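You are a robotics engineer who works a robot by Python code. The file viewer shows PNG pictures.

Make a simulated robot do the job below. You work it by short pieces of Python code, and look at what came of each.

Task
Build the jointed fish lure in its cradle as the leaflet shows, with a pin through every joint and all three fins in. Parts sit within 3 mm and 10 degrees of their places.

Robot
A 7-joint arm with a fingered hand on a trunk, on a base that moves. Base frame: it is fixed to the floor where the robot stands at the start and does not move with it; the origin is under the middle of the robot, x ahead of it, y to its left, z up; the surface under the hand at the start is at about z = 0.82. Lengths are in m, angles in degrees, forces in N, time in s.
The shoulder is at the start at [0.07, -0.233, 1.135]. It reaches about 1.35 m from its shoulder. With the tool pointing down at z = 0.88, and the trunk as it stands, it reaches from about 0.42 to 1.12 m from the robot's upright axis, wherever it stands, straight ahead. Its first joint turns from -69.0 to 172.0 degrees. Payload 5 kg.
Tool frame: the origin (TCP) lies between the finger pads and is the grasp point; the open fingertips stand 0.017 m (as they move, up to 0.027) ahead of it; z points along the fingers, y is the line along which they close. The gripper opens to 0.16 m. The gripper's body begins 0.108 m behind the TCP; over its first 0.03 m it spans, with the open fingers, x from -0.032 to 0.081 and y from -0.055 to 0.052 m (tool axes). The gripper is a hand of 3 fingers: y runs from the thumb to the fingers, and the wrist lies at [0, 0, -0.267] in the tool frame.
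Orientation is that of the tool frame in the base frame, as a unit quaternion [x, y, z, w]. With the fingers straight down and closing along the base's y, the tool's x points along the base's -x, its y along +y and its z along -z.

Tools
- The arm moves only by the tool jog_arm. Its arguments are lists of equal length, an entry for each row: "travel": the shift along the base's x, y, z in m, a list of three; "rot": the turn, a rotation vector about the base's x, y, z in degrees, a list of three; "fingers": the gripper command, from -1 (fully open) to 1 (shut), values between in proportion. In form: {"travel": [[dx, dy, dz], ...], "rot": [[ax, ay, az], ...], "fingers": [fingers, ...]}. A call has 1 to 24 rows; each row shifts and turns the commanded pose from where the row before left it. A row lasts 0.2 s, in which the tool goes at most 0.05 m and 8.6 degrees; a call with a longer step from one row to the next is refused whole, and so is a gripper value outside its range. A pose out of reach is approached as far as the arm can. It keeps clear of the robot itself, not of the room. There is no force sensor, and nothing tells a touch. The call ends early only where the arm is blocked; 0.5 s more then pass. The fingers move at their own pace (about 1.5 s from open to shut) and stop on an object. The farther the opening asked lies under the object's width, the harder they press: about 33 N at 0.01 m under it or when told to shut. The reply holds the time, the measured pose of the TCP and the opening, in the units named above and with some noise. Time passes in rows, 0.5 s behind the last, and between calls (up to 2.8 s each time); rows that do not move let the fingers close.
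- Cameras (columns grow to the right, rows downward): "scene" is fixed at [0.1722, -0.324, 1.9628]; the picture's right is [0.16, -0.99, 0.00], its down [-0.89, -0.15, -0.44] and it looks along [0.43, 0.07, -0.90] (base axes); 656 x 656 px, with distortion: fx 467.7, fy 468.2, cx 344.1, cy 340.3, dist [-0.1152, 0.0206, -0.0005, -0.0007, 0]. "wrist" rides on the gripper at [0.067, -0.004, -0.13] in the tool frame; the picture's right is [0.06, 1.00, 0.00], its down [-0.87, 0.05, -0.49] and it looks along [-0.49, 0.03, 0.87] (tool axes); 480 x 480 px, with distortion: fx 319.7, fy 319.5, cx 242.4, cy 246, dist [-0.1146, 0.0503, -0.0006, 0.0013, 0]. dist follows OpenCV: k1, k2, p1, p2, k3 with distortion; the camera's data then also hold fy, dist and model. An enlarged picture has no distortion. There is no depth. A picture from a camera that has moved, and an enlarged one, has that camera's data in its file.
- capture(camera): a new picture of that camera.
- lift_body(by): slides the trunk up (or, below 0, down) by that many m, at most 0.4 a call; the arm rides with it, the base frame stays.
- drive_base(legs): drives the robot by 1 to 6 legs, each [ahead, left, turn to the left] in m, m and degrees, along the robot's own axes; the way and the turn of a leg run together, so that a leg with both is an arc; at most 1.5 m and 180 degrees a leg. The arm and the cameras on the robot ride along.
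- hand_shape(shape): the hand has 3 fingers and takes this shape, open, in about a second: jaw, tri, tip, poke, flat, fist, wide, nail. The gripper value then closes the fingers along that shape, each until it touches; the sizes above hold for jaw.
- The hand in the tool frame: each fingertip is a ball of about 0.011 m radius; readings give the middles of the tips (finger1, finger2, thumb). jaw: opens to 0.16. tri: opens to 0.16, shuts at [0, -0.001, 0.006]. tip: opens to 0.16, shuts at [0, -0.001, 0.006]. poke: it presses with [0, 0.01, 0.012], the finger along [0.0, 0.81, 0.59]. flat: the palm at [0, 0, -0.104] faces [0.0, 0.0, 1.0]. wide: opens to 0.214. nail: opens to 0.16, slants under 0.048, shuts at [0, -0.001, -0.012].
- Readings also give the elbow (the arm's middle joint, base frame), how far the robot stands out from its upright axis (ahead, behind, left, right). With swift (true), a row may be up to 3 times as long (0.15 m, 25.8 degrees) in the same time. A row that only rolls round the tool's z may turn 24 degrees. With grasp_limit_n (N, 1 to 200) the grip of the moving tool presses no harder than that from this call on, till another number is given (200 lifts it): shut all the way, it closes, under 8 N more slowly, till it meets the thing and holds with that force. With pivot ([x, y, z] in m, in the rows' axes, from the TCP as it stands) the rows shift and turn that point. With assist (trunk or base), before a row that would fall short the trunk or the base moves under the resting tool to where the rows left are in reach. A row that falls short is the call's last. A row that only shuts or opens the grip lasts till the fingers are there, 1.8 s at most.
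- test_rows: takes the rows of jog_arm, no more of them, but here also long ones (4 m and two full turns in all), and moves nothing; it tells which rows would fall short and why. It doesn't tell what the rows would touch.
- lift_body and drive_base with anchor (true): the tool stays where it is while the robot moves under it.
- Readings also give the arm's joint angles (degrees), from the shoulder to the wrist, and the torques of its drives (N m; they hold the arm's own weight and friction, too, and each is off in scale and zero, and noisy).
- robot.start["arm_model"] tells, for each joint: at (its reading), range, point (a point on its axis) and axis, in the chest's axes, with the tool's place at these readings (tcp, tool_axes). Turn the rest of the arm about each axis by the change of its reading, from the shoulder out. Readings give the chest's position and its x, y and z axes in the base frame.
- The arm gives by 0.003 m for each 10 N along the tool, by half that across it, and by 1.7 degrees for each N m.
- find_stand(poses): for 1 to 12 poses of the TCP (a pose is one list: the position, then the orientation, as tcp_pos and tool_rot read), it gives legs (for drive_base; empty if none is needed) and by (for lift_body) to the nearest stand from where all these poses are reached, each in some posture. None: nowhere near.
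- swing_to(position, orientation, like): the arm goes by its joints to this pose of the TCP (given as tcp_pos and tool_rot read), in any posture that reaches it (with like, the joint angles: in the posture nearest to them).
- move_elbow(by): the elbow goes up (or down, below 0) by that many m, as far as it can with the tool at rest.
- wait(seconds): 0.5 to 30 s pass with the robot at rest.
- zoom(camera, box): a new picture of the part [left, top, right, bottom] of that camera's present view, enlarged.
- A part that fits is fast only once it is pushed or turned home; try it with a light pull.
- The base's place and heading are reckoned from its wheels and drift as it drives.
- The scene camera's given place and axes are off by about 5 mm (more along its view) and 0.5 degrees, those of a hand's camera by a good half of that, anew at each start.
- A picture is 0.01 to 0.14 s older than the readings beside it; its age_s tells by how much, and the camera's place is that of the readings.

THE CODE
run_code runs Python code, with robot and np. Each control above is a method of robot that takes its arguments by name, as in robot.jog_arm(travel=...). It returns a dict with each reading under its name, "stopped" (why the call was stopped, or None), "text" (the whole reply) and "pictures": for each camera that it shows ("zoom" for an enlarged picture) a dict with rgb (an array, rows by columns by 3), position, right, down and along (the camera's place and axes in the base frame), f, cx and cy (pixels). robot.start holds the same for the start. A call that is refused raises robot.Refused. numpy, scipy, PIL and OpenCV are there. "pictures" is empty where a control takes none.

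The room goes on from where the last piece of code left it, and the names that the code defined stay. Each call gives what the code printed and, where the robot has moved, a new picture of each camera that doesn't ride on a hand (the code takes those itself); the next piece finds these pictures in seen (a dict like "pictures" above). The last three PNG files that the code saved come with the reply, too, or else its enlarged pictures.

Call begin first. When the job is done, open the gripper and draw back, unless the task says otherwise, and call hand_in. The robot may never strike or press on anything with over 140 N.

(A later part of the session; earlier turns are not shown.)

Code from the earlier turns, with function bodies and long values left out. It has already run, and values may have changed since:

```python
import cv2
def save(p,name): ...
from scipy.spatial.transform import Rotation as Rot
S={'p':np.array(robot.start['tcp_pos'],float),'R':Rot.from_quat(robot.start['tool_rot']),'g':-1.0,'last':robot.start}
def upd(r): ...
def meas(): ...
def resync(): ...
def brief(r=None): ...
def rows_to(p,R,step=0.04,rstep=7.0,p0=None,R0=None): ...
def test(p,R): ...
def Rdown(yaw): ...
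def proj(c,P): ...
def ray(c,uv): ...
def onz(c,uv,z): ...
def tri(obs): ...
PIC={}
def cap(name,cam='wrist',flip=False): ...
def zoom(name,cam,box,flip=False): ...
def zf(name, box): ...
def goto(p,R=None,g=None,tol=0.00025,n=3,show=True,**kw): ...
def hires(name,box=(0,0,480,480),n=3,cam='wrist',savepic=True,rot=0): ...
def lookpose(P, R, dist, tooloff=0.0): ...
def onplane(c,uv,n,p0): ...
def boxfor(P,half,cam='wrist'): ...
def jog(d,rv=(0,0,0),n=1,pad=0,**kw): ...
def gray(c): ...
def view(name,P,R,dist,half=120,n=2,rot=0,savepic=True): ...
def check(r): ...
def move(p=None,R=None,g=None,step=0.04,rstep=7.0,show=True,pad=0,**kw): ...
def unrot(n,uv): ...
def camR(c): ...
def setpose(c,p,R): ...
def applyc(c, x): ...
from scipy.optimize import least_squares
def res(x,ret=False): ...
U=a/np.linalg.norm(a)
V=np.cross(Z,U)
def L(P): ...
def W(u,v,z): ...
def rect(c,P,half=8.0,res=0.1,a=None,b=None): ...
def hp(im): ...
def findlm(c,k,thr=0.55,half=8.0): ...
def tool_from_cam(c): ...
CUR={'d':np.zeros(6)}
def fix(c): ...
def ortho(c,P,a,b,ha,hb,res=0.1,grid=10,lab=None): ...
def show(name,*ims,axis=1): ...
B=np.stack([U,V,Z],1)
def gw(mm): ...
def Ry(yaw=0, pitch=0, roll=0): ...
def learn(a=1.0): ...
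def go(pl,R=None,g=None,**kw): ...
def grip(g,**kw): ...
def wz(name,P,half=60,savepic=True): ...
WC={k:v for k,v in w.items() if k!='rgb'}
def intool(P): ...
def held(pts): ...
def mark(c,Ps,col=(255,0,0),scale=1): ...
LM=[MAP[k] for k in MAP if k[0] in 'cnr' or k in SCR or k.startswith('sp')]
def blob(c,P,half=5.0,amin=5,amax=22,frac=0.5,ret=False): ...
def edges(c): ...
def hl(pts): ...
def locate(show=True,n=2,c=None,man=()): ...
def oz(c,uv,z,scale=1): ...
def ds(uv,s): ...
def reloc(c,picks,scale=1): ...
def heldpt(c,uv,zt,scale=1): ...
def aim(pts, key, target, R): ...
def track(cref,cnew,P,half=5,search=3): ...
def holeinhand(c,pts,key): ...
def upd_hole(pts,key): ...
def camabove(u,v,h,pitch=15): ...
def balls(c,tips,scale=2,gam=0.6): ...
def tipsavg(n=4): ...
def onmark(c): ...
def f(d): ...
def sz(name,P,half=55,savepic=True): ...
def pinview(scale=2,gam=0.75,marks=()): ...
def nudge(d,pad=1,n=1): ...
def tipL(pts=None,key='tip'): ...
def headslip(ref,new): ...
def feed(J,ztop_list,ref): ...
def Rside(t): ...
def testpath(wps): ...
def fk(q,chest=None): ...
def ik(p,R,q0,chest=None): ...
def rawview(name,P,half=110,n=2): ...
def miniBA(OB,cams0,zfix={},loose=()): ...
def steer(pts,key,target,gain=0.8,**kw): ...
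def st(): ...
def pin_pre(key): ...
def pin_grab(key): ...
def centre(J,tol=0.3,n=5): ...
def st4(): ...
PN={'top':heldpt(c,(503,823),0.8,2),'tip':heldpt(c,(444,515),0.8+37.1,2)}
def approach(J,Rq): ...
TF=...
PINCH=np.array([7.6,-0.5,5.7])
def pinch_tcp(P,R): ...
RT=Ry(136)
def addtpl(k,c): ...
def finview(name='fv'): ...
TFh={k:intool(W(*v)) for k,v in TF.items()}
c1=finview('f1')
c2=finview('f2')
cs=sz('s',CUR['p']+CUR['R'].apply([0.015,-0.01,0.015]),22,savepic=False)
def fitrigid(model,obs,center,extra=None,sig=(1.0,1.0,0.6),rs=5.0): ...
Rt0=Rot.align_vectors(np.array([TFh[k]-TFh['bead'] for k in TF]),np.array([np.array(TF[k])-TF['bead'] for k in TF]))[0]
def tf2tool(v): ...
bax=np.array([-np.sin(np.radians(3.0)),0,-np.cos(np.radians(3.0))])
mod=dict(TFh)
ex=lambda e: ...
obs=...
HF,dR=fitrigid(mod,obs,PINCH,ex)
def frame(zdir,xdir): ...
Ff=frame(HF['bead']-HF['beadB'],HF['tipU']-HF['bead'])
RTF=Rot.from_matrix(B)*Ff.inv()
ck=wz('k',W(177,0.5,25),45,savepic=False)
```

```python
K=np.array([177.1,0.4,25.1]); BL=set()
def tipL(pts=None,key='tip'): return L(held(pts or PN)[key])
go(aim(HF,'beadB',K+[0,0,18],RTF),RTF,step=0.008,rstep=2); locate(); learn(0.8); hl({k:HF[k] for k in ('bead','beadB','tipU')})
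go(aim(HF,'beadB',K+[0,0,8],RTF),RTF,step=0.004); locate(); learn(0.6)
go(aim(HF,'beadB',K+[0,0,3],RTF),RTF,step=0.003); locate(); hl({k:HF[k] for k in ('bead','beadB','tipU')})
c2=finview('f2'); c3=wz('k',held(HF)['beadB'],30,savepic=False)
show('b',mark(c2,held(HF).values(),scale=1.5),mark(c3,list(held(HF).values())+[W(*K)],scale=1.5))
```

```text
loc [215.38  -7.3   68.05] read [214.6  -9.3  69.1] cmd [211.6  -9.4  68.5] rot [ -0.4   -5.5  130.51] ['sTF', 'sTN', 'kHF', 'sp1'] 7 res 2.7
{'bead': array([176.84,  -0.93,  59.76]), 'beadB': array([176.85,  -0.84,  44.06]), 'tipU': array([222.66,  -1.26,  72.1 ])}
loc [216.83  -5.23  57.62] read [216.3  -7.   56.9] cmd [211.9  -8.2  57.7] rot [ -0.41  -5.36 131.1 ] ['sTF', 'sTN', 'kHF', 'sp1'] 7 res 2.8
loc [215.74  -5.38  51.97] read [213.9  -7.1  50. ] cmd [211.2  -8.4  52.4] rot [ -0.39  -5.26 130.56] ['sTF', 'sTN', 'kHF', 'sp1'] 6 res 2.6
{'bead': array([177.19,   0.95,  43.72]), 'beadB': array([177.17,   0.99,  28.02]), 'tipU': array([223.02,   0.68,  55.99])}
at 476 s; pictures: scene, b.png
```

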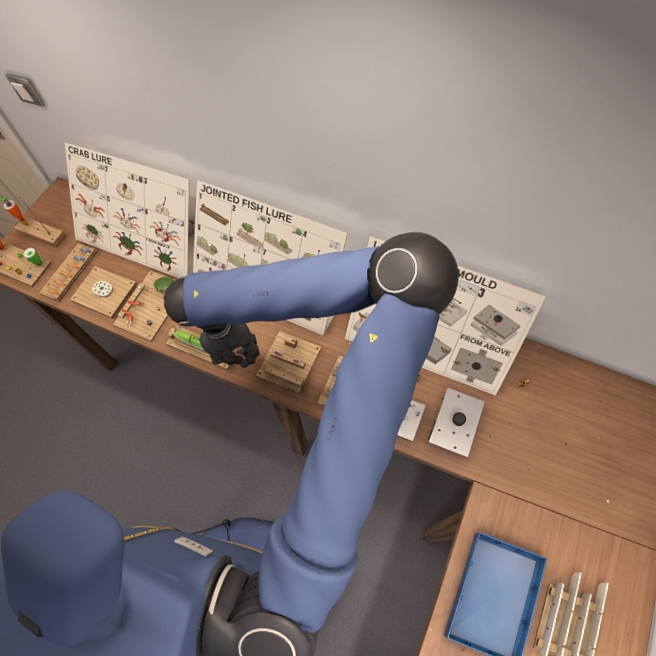

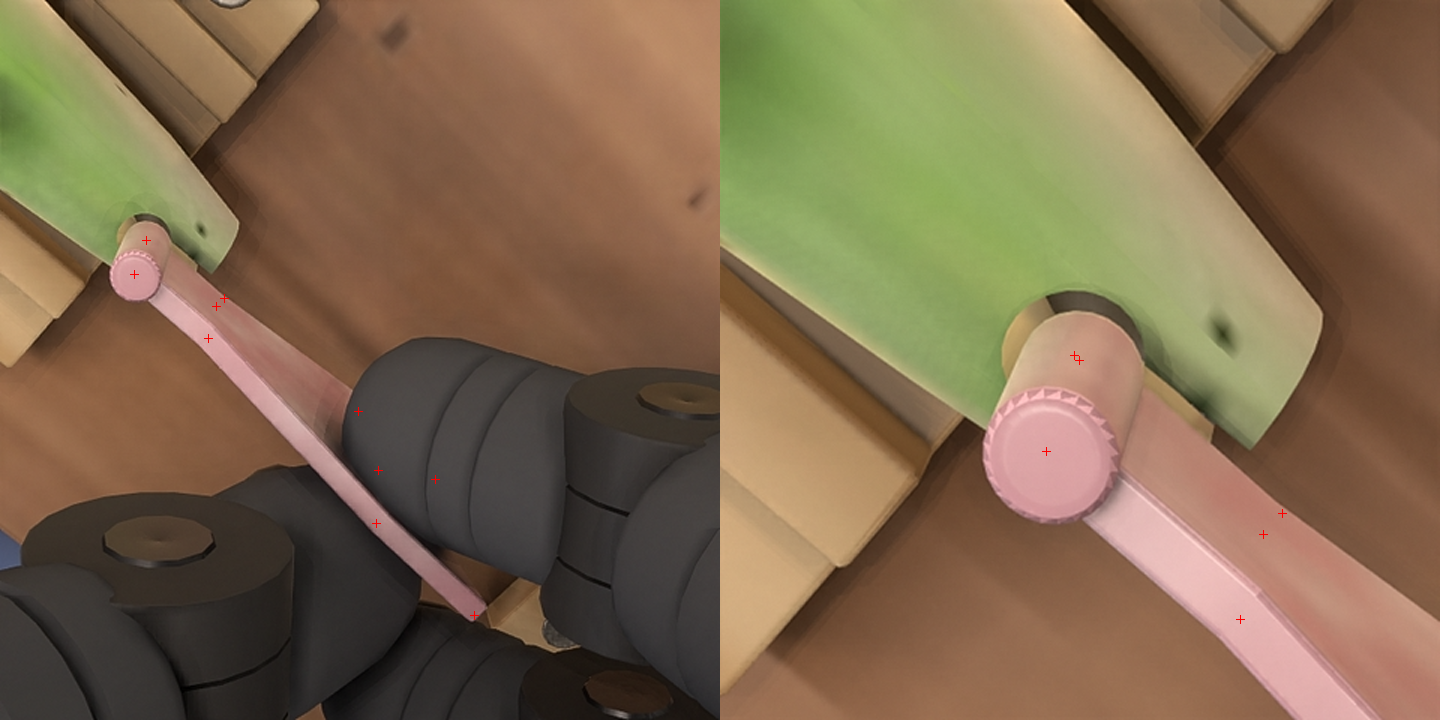

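```python
HF['bead']=heldpt(c3,(331,455),HF['bead'][2],1.5); HF['beadB']=heldpt(c3,(363,371),HF['beadB'][2],1.5); K=oz(c3,(353,359),25.1,1.5); print(K); hl({k:HF[k] for k in ('bead','beadB','tipU')})
KBOX=[int(x) for x in np.round(np.r_[proj(setpose(WC,CUR['full']['position'],camR(CUR['full'])),held(HF)['beadB'])[0]-30,proj(setpose(WC,CUR['full']['position'],camR(CUR['full'])),held(HF)['beadB'])[0]+30])]; print(KBOX)
def kview():
    c=fix(robot.zoom(camera='wrist',box=KBOX)['pictures']['zoom']); PIC['kv']=c; return c
def slipk(ref,new,P,h=50,sr=60):
    uv=proj(ref,tool_from_cam(ref)[0]+tool_from_cam(ref)[1].apply(P/1e3))[0].round().astype(int)
    pad=lambda c:cv2.copyMakeBorder(c['rgb'],150,150,150,150,cv2.BORDER_REPLICATE)
    x,y=uv+150; T=pad(ref)[y-h:y+h,x-h:x+h]; I=pad(new)[y-h-sr:y+h+sr,x-h-sr:x+h+sr]
    m=cv2.matchTemplate(I,T,cv2.TM_CCOEFF_NORMED); j,i=np.unravel_index(m.argmax(),m.shape); k=145/ref['f']
    return np.array([(i-sr)*k,(j-sr)*k,m.max()]).round(2)
kref=kview()
nudge((K+[0,0,1.6]-tipL(HF,'beadB'))*[0.8,0.8,1],n=2); locate(show=False); print(tipL(HF,'beadB').round(2))
for i in range(4):
    e=(K-tipL(HF,'beadB'))*[1,1,0]
    if np.abs(e).max()<0.3: break
    nudge(e*0.6); locate(show=False); print(tipL(HF,'beadB').round(2))
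c3=kview(); print(slipk(kref,c3,HF['bead'])); show('b',mark(c3,list(held(HF).values())+[W(*K)],scale=1.5))
```

```text
[177.18   0.24  25.1 ]
{'bead': array([177.43,   0.95,  43.73]), 'beadB': array([177.57,   0.76,  28.02]), 'tipU': array([223.02,   0.68,  55.99])}
[162, 123, 222, 183]
[177.03  -0.5   25.82]
[177.01  -0.42  25.92]
[177.69   0.81  25.72]
[177.27   0.2   26.04]
[0. 0. 1.]
at 479 s; pictures: scene, b.png
```

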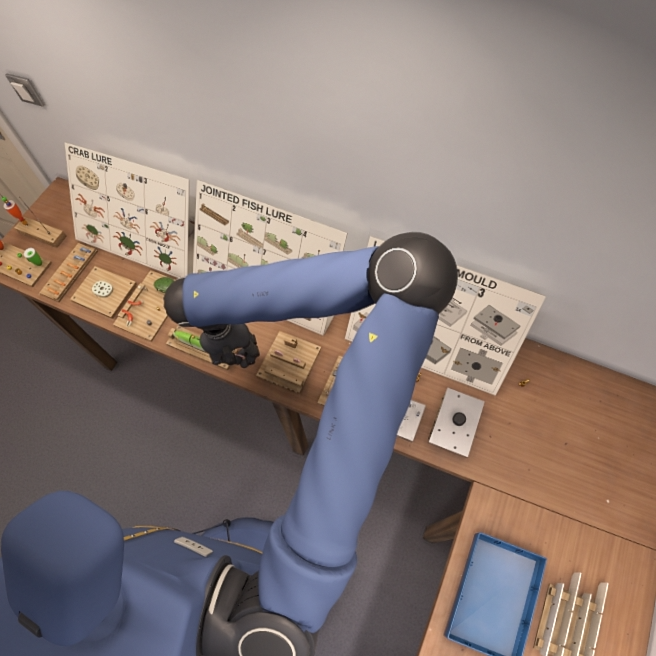

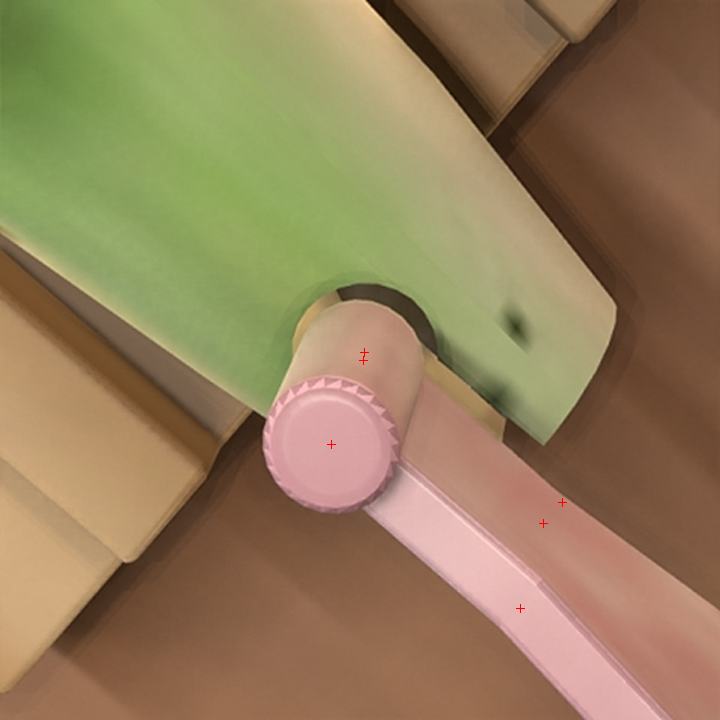

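```python
for z in (24.2,22.2,20,17):
    d=np.array([K[0],K[1],z])-tipL(HF,'beadB'); d[:2]*=0.4; d[2]=max(d[2],-3.2)
    nudge(d,n=3); locate(show=False); c3=kview(); sl=slipk(kref,c3,HF['bead']); print(tipL(HF,'beadB').round(2),sl)
    if np.abs(sl[:2]).max()>0.45: print('shifted'); break
show('b',mark(c3,list(held(HF).values())+[W(*K)],scale=1.5))
```

```text
[177.52   0.07  24.82] [0.   0.   0.99]
[177.47   0.51  21.72] [0.   0.   0.96]
[177.57   0.27  20.55] [0.   0.   0.96]
[176.84   0.22  16.31] [0.06 0.   0.88]
at 482 s; pictures: scene, b.png
```

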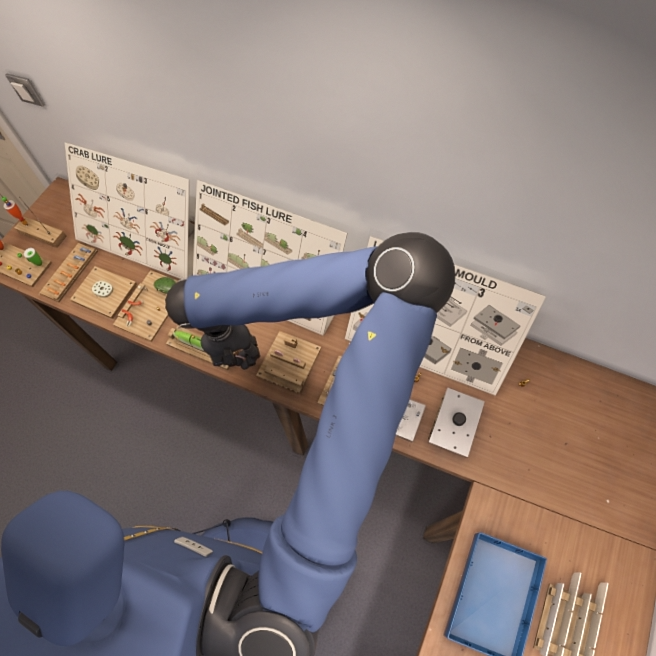

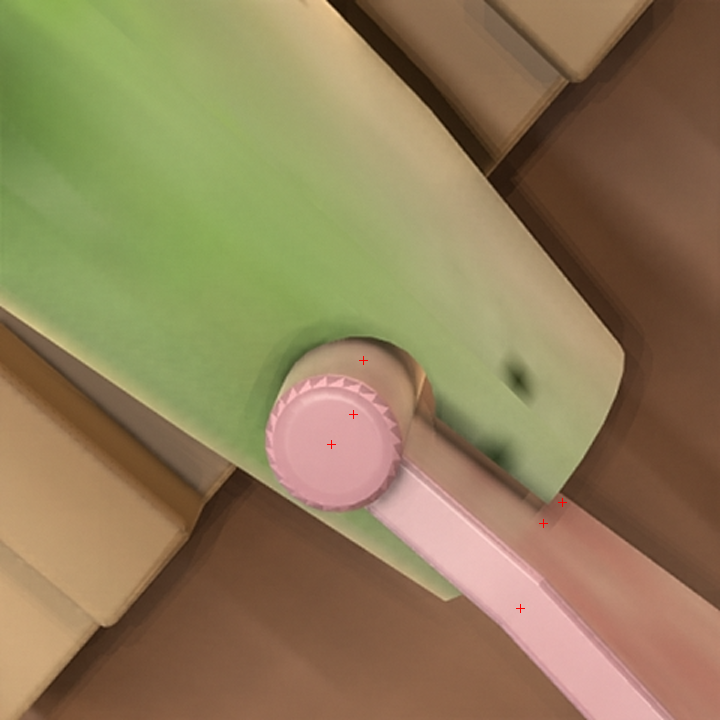

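```python
for z in (13.5,11,9):
    d=np.array([K[0]+0.2,K[1],z])-tipL(HF,'beadB'); d[:2]*=0.4; d[2]=max(d[2],-3.2)
    nudge(d,n=3); locate(show=False); c3=kview(); sl=slipk(kref,c3,HF['bead']); print(tipL(HF,'beadB').round(2),sl)
    if np.abs(sl[:2]).max()>0.45: print('shifted'); break
show('b',mark(c3,list(held(HF).values())+[W(*K)],scale=1.5),mark(CUR['full'],[W(155.9,0,42.3),W(179,0,25),W(138.3,0,37)]))
```

```text
[177.03  -0.03  13.85] [0.06 0.   0.82]
[177.68  -0.18  10.94] [-0.06  0.06  0.75]
[177.67   0.4    9.  ] [0.06 0.12 0.66]
at 485 s; pictures: scene, b.png
```

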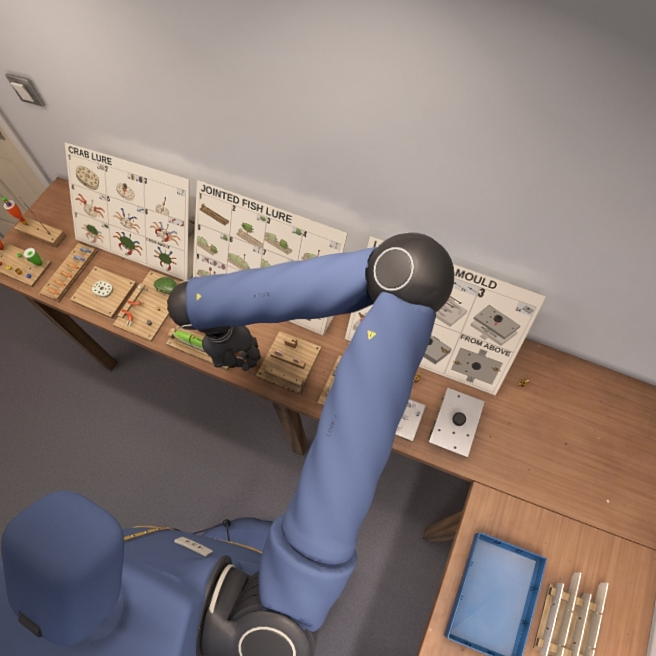

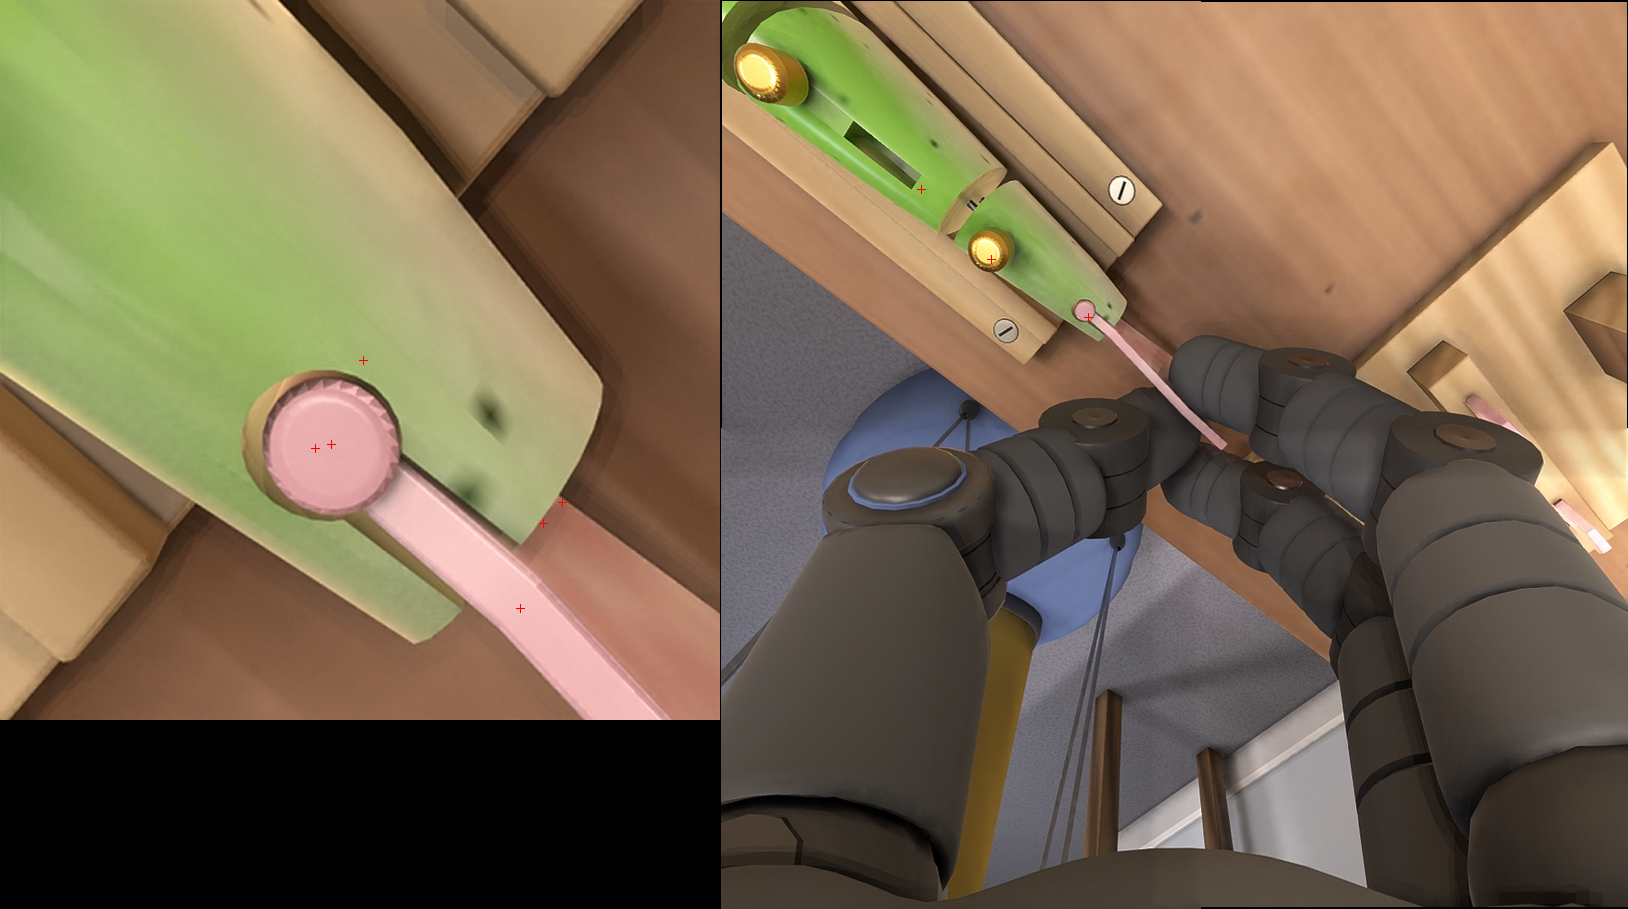

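```python
cref=CUR['full']; P3t=W(130.5,0.2,38.7); P4t=W(180,2.5,23.5)
def chain():
    a=track(cref,CUR['full'],P3t,half=9,search=6); b=track(cref,CUR['full'],P4t,half=5,search=6); sl=slipk(kref,kview(),HF['bead'])
    print('bead',tipL(HF,'bead').round(2),'seg3',a,'tail',b,'slip',sl); return a,b,sl
for i in range(7):
    e=0.1-tipL(HF,'bead')[1]
    nudge([0.8,0.4*e,0]); locate(show=False); a,b,sl=chain()
    if a[0]>=1.5 or np.abs(sl[:2]).max()>0.6 or b[0]>5: break
show('b',mark(PIC['kv'],list(held(HF).values()),scale=1.2),mark(CUR['full'],[W(155.9,0,42.3),W(179,0,25),W(138.3,0,37)])[:500,:600])
```

```text
bead [177.49   0.65  24.76] seg3 [ 0.   -0.    0.99] tail [ 0.   -0.    0.99] slip [0.06 0.12 0.66]
bead [179.11  -0.21  24.54] seg3 [ 0.1  -0.1   0.95] tail [ 1.4  -0.6   0.92] slip [0.12 0.   0.67]
bead [179.59   1.09  24.9 ] seg3 [-0.1  -0.1   0.98] tail [1.8  0.3  0.89] slip [-0.12  0.24  0.69]
bead [180.22  -0.11  24.41] seg3 [ 0.6  -0.1   0.97] tail [ 2.5  -0.5   0.92] slip [0.12 0.   0.67]
bead [181.38   0.28  24.77] seg3 [ 1.7  -0.2   0.96] tail [ 3.8  -0.3   0.94] slip [0.12 0.12 0.65]
at 488 s; pictures: scene, b.png
```

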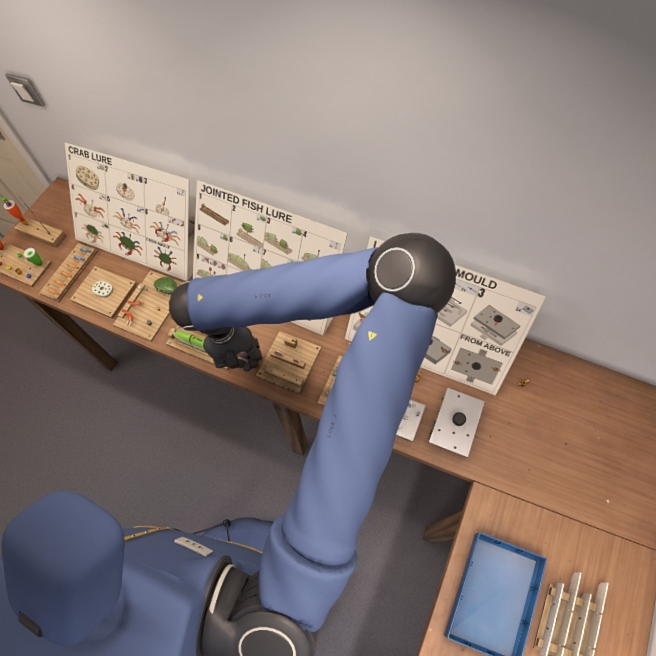

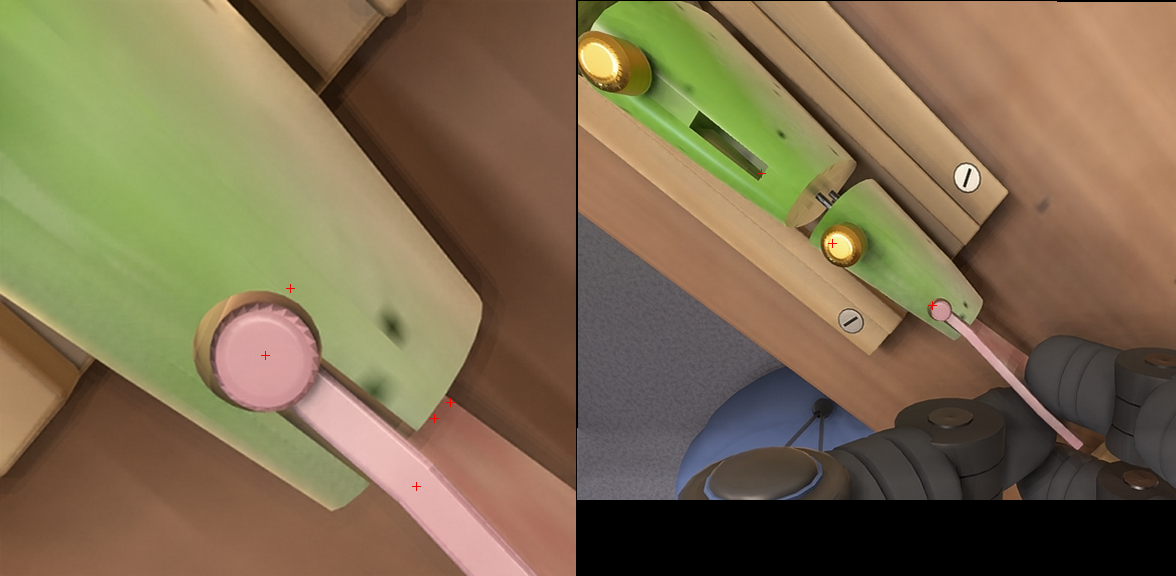

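```python
sref=sz('s0',W(90,0,40),30,savepic=False); P2t=W(92,0.2,45.3)
def seg2(): return track(sref,sz('s1',W(90,0,40),30,savepic=False),P2t,half=11,search=4)
for i in range(4):
    e=0.1-tipL(HF,'bead')[1]
    nudge([0.7,0.4*e,0]); locate(show=False); a,b,sl=chain(); s2=seg2(); print('seg2',s2)
    if s2[0]>=0.8 or a[0]>3.6 or np.abs(sl[:2]).max()>0.6: break
if np.abs(sl[:2]).max()<=0.6:
    for i in range(10):
        e=0.1-tipL(HF,'bead')[1]
        nudge([-0.8 if i>1 else -1.5,0.4*e,0]); locate(show=False); a,b,sl=chain()
        if a[0]<=1.8 or np.abs(sl[:2]).max()>0.6: break
    for i in range(6):
        if b[0]>=1.4 or np.abs(sl[:2]).max()>0.6: break
        e=0.1-tipL(HF,'bead')[1]
        nudge([0.6,0.4*e,0]); locate(show=False); a,b,sl=chain()
print('seg2',seg2())
show('b',PIC['s1']['rgb'],mark(CUR['full'],[W(155.9,0,42.3),W(179,0,25),W(138.3,0,37)])[:500,:600])
```

```text
bead [182.37   0.36  24.47] seg3 [ 2.6  -0.3   0.97] tail [ 4.6 -0.3  0.9] slip [0.12 0.12 0.66]
seg2 [ 1.1  -0.    0.86]
bead [180.56  -0.6   25.16] seg3 [ 2.6  -0.4   0.95] tail [ 3.7  -1.2   0.79] slip [0.3  0.24 0.65]
bead [179.29  -0.19  24.78] seg3 [ 2.6  -0.3   0.96] tail [ 2.4  -0.8   0.82] slip [0.24 0.24 0.64]
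bead [178.23   0.18  24.76] seg3 [ 1.5  -0.2   0.98] tail [ 1.3 -0.3  0.8] slip [0.3  0.3  0.65]
bead [179.18   0.24  24.6 ] seg3 [ 1.4  -0.3   0.98] tail [ 1.4  -0.4   0.91] slip [-0.06  0.12  0.69]
seg2 [ 0.8  -0.    0.75]
at 490 s; pictures: scene, b.png
```

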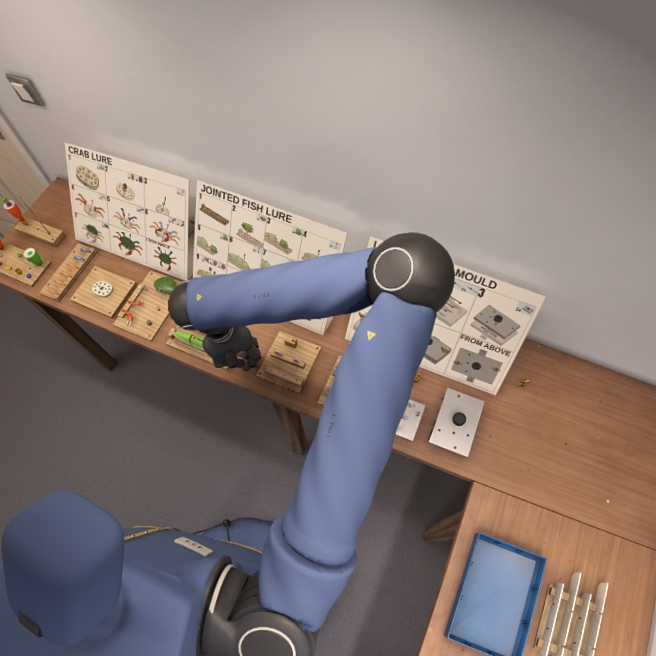

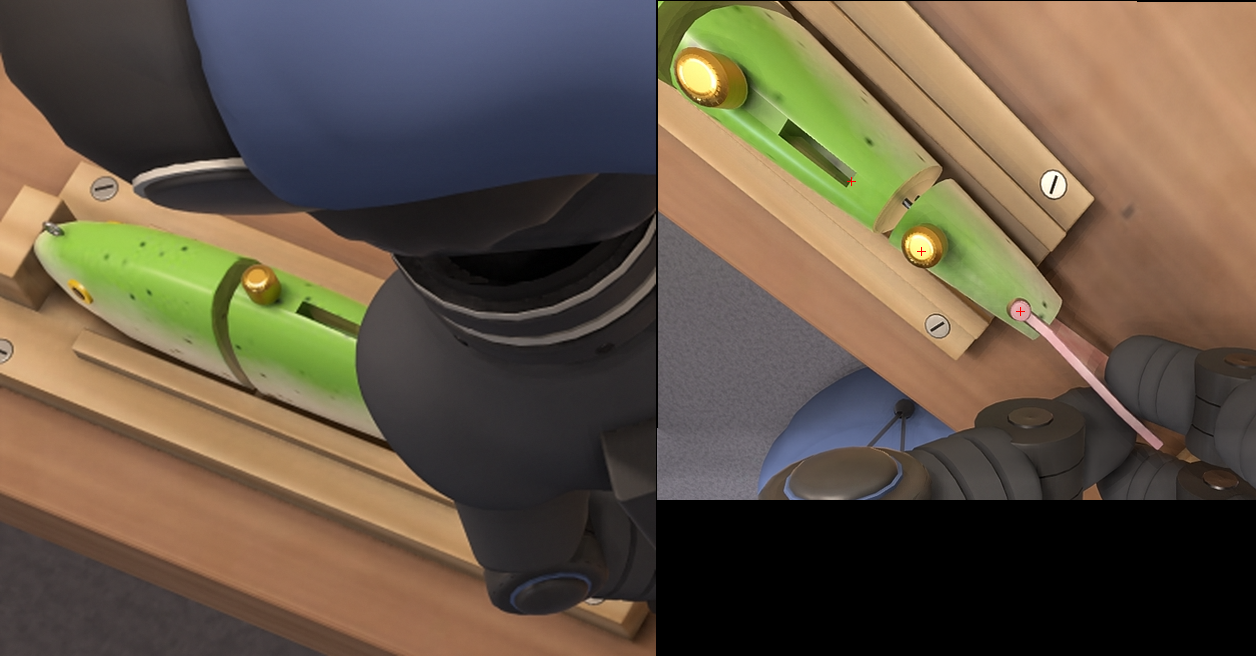

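```python
for i in range(3):
    nudge([0,0,-0.7]); locate(show=False); a,b,sl=chain()
    if tipL(HF,'beadB')[2]<7.7: break
grip(gw(14)); locate(); c3=kview(); c2=finview(); a,b,sl=chain()
show('b',mark(c3,list(held(HF).values()),scale=1.3),mark(c2,list(held(HF).values()),scale=1.5))
```

```text
bead [179.12   0.24  24.61] seg3 [ 1.4  -0.3   0.99] tail [ 1.4  -0.3   0.93] slip [0.   0.12 0.68]
bead [179.37   0.17  23.44] seg3 [ 1.4  -0.3   0.96] tail [ 1.6  -0.3   0.87] slip [0.18 0.06 0.6 ]
bead [179.15   0.78  22.41] seg3 [ 1.4  -0.3   0.95] tail [ 1.5  -0.1   0.55] slip [0.24 0.24 0.49]
w 0.0134 [[15.0, 17.0, 6.2], [-15.0, 16.9, 6.5], [-0.1, -19.2, 4.6]]
loc [217.42  -5.43  30.63] read [215.9  -7.1  30.4] cmd [212.   -8.6  32. ] rot [ -0.3   -5.15 130.6 ] ['sTF', 'sTN', 'sp1'] 5 res 1.4
bead [179.09   0.86  22.45] seg3 [ 1.4  -0.3   0.96] tail [2.1  2.1  0.52] slip [-3.55 -0.12  0.55]
at 494 s; pictures: scene, b.png
```

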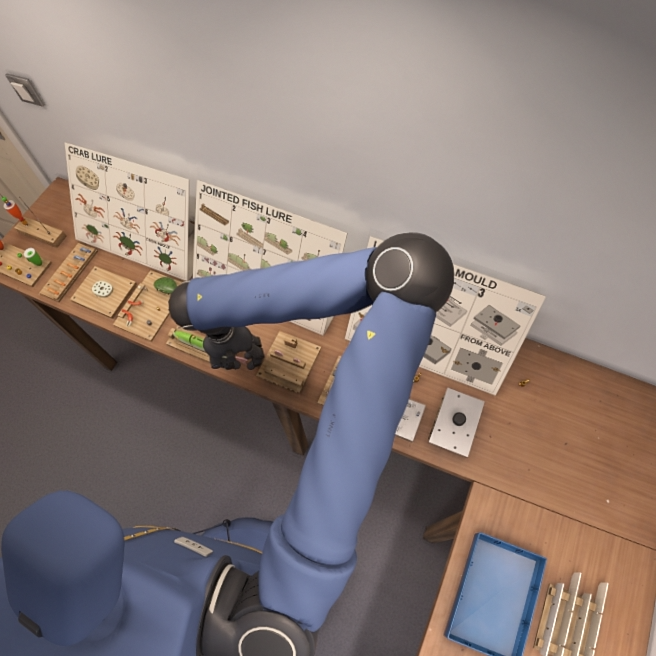

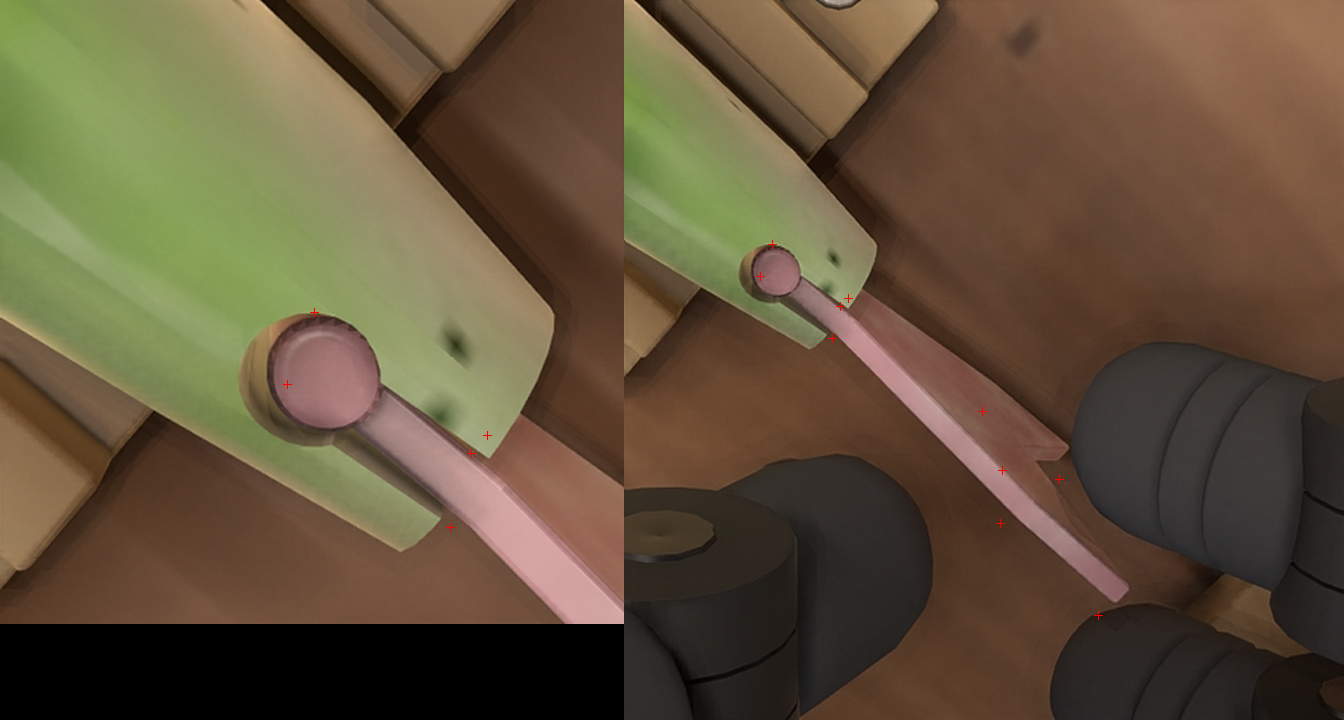

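```python
nudge([1,0,12],n=5); nudge([0,0,55],n=4); locate(); learn()
RD=Ry(137.4)
go((205,-10,105),RD); locate(); learn()
ct=fix(hires('top',boxfor(W(165,0,30),110),2,savepic=False)); PIC['top']=ct
show('b',ortho(ct,W(180,0,25),U,V,55,18,0.07,grid=2),ortho(ct,W(135,0,39),U,V,55,18,0.07,grid=2),axis=0); save(CUR['full'],'a.png')
```

```text
loc [218.27  -5.52  98.51] read [217.   -5.9  97.4] cmd [213.   -8.6  99. ] rot [ -0.4   -5.25 130.63] ['sTF', 'sTN', 'bF', 'kHF', 'sp1'] 8 res 2.3
loc [204.72 -10.36 105.2 ] read [203.4 -10.8 104.5] cmd [199.8 -13.  105.5] rot [ -0.27  -0.03 137.4 ] ['sTF', 'sTN', 'kHF', 'sp1'] 8 res 2.1
at 497 s; pictures: scene, b.png, a.png
```

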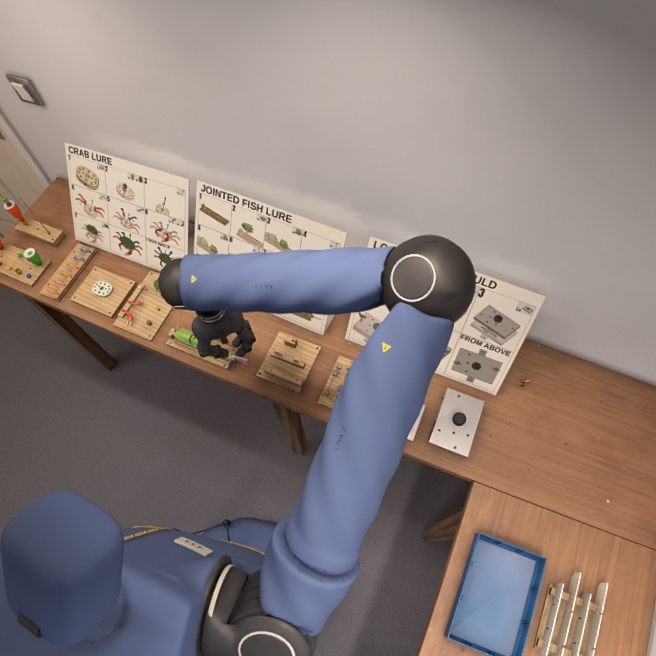

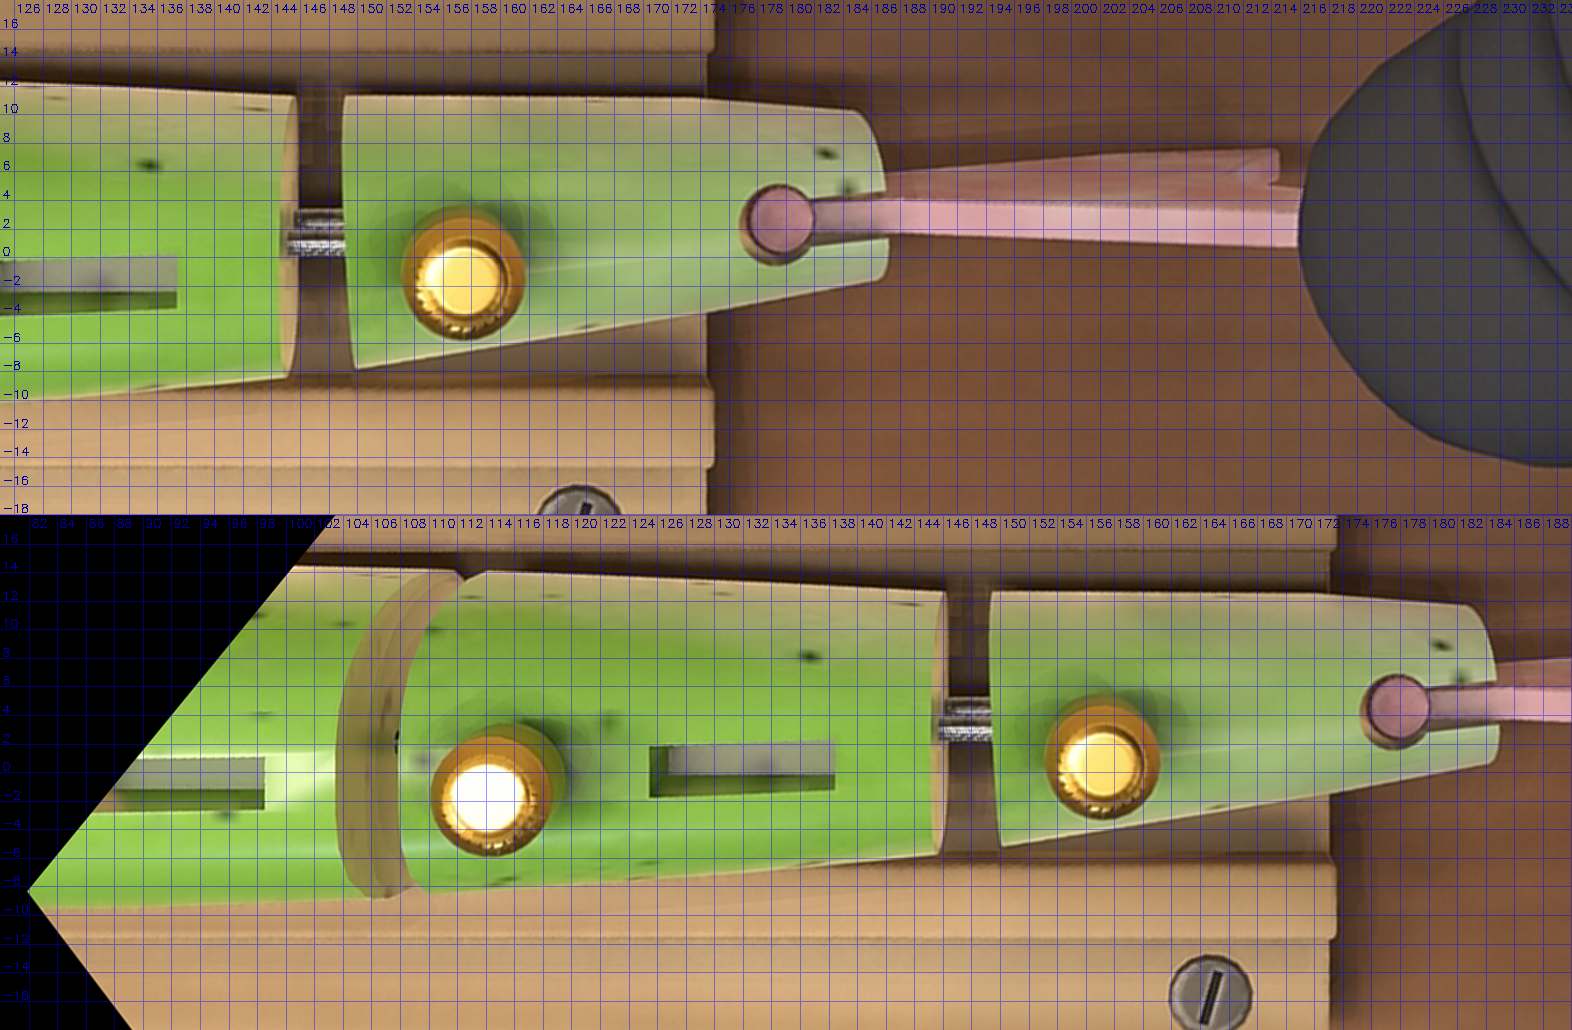

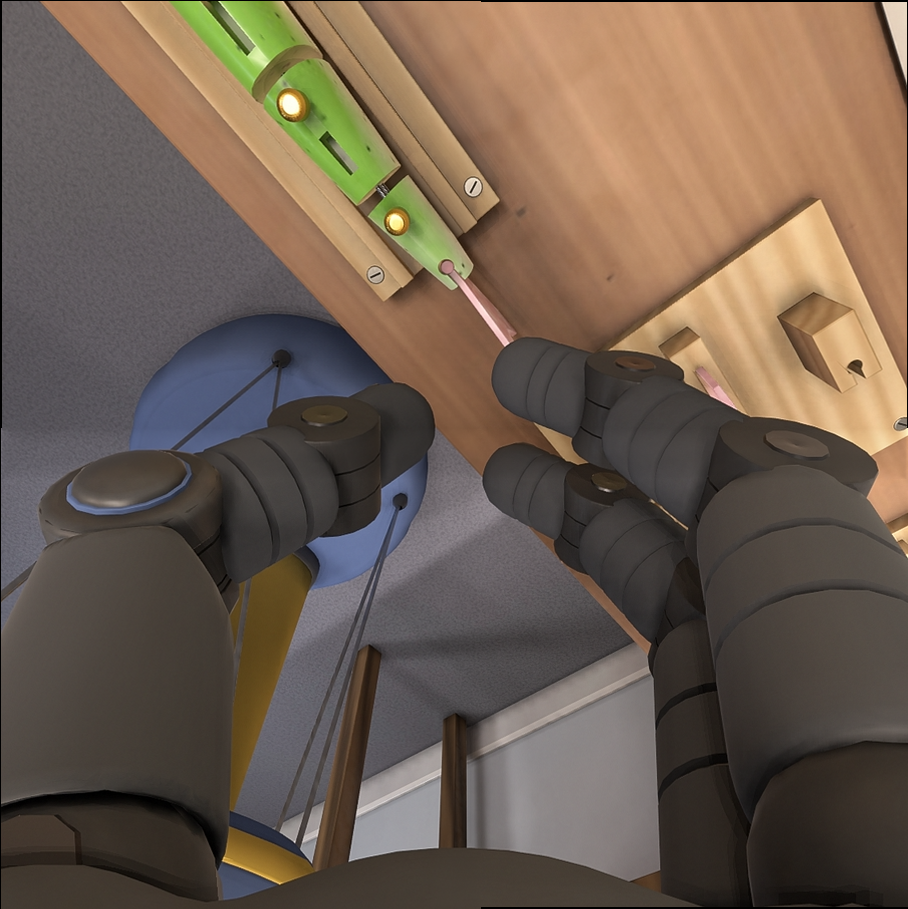

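```python
F1={'A':(276.0,14.2),'B':(279.0,28.8),'C':(286.7,33.4),'D':(295.6,32.0),'E':(302.6,23.0),'F':(298.8,14.2),'tf':(278.0,14.2),'tr':(294.0,14.2)}
F2={'A':(329.8,14.9),'B':(334.0,27.5),'C':(343.7,28.4),'E':(351.4,21.7),'F':(347.7,14.8),'tf':(332.0,14.8),'tr':(343.8,14.8)}
def fin3(F,v0=54.85): 
    d={}
    for k,(u,z) in F.items(): d[k+'n']=np.array([u,v0-1.5,z]); d[k+'f']=np.array([u,v0+1.5,z])
    return d
RD=Rot.from_rotvec(V*-15,degrees=True)*Ry(136)
BL={'hS','hL','hM'}
T0=pinch_tcp((288,54.85,26.5),RD)
go(T0+[0,0,75],RD); locate(); learn()
go(T0+[0,0,28],RD,step=0.01); locate(); learn(); print(S['last']['joint angles'])
c=finview(); show('b',mark(c,[W(*v) for v in list(fin3(F1).values())+list(fin3(F2).values())],scale=2),CUR['full']['rgb'])
```

```text
loc [292.25  49.56 108.57] read [291.5  49.  108.5] cmd [287.2  47.3 108.8] rot [-17.86  -6.75 135.27] ['sTF', 'bN', 'bF', 'kHF', 'sp1', 'yS', 'hS', 'hM'] 0 res 2.1
loc [292.2   50.42  60.77] read [292.2  49.4  60.6] cmd [287.1  47.6  61.8] rot [-17.48  -7.13 135.18] ['bN', 'bF', 'kHF', 'sp1', 'yS', 'hM', 'hL'] 0 res 2.3
[127.9, 14.1, -124.9, 115.7, -68.7, 27.3, -122.3]
at 500 s; pictures: scene, b.png
```

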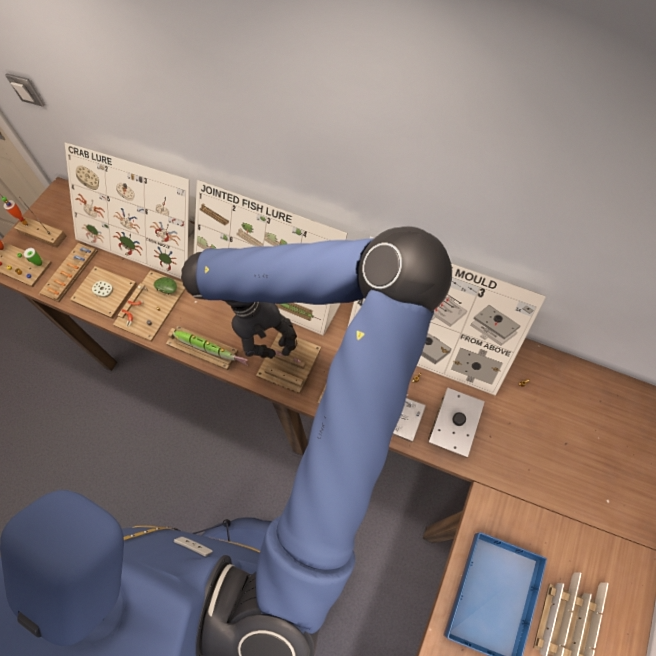

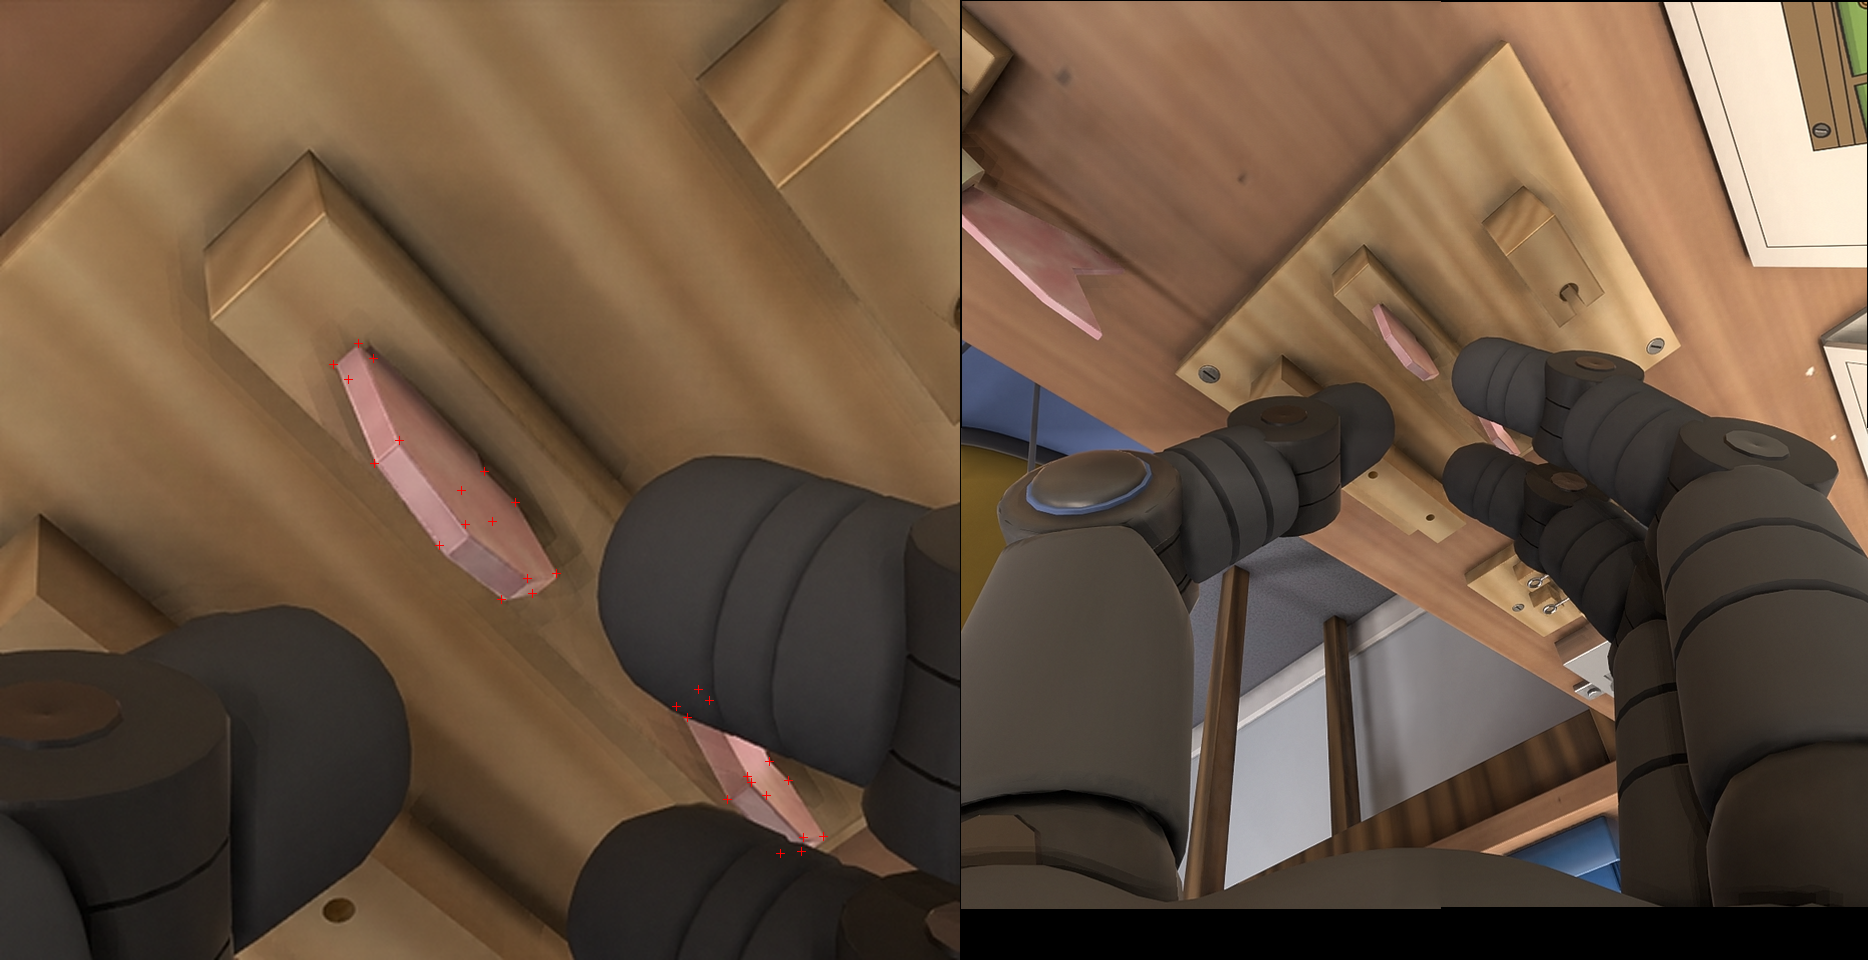

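```python
locate()
c=wz('a',W(288,54.85,24),60,False)
f3=fin3(F1)
show('a',mark(c,[W(*v) for v in f3.values()]),PIC['_full']['rgb'])
print(c['rgb'].shape)
```

```text
loc [292.2   50.42  60.77] read [292.2  49.4  60.6] cmd [287.1  47.6  61.8] rot [-17.49  -7.14 135.18] ['bN', 'bF', 'kHF', 'sp1', 'yS', 'hM', 'hL'] 0 res 2.3
(480, 480, 3)
at 500 s; pictures: a.png
```

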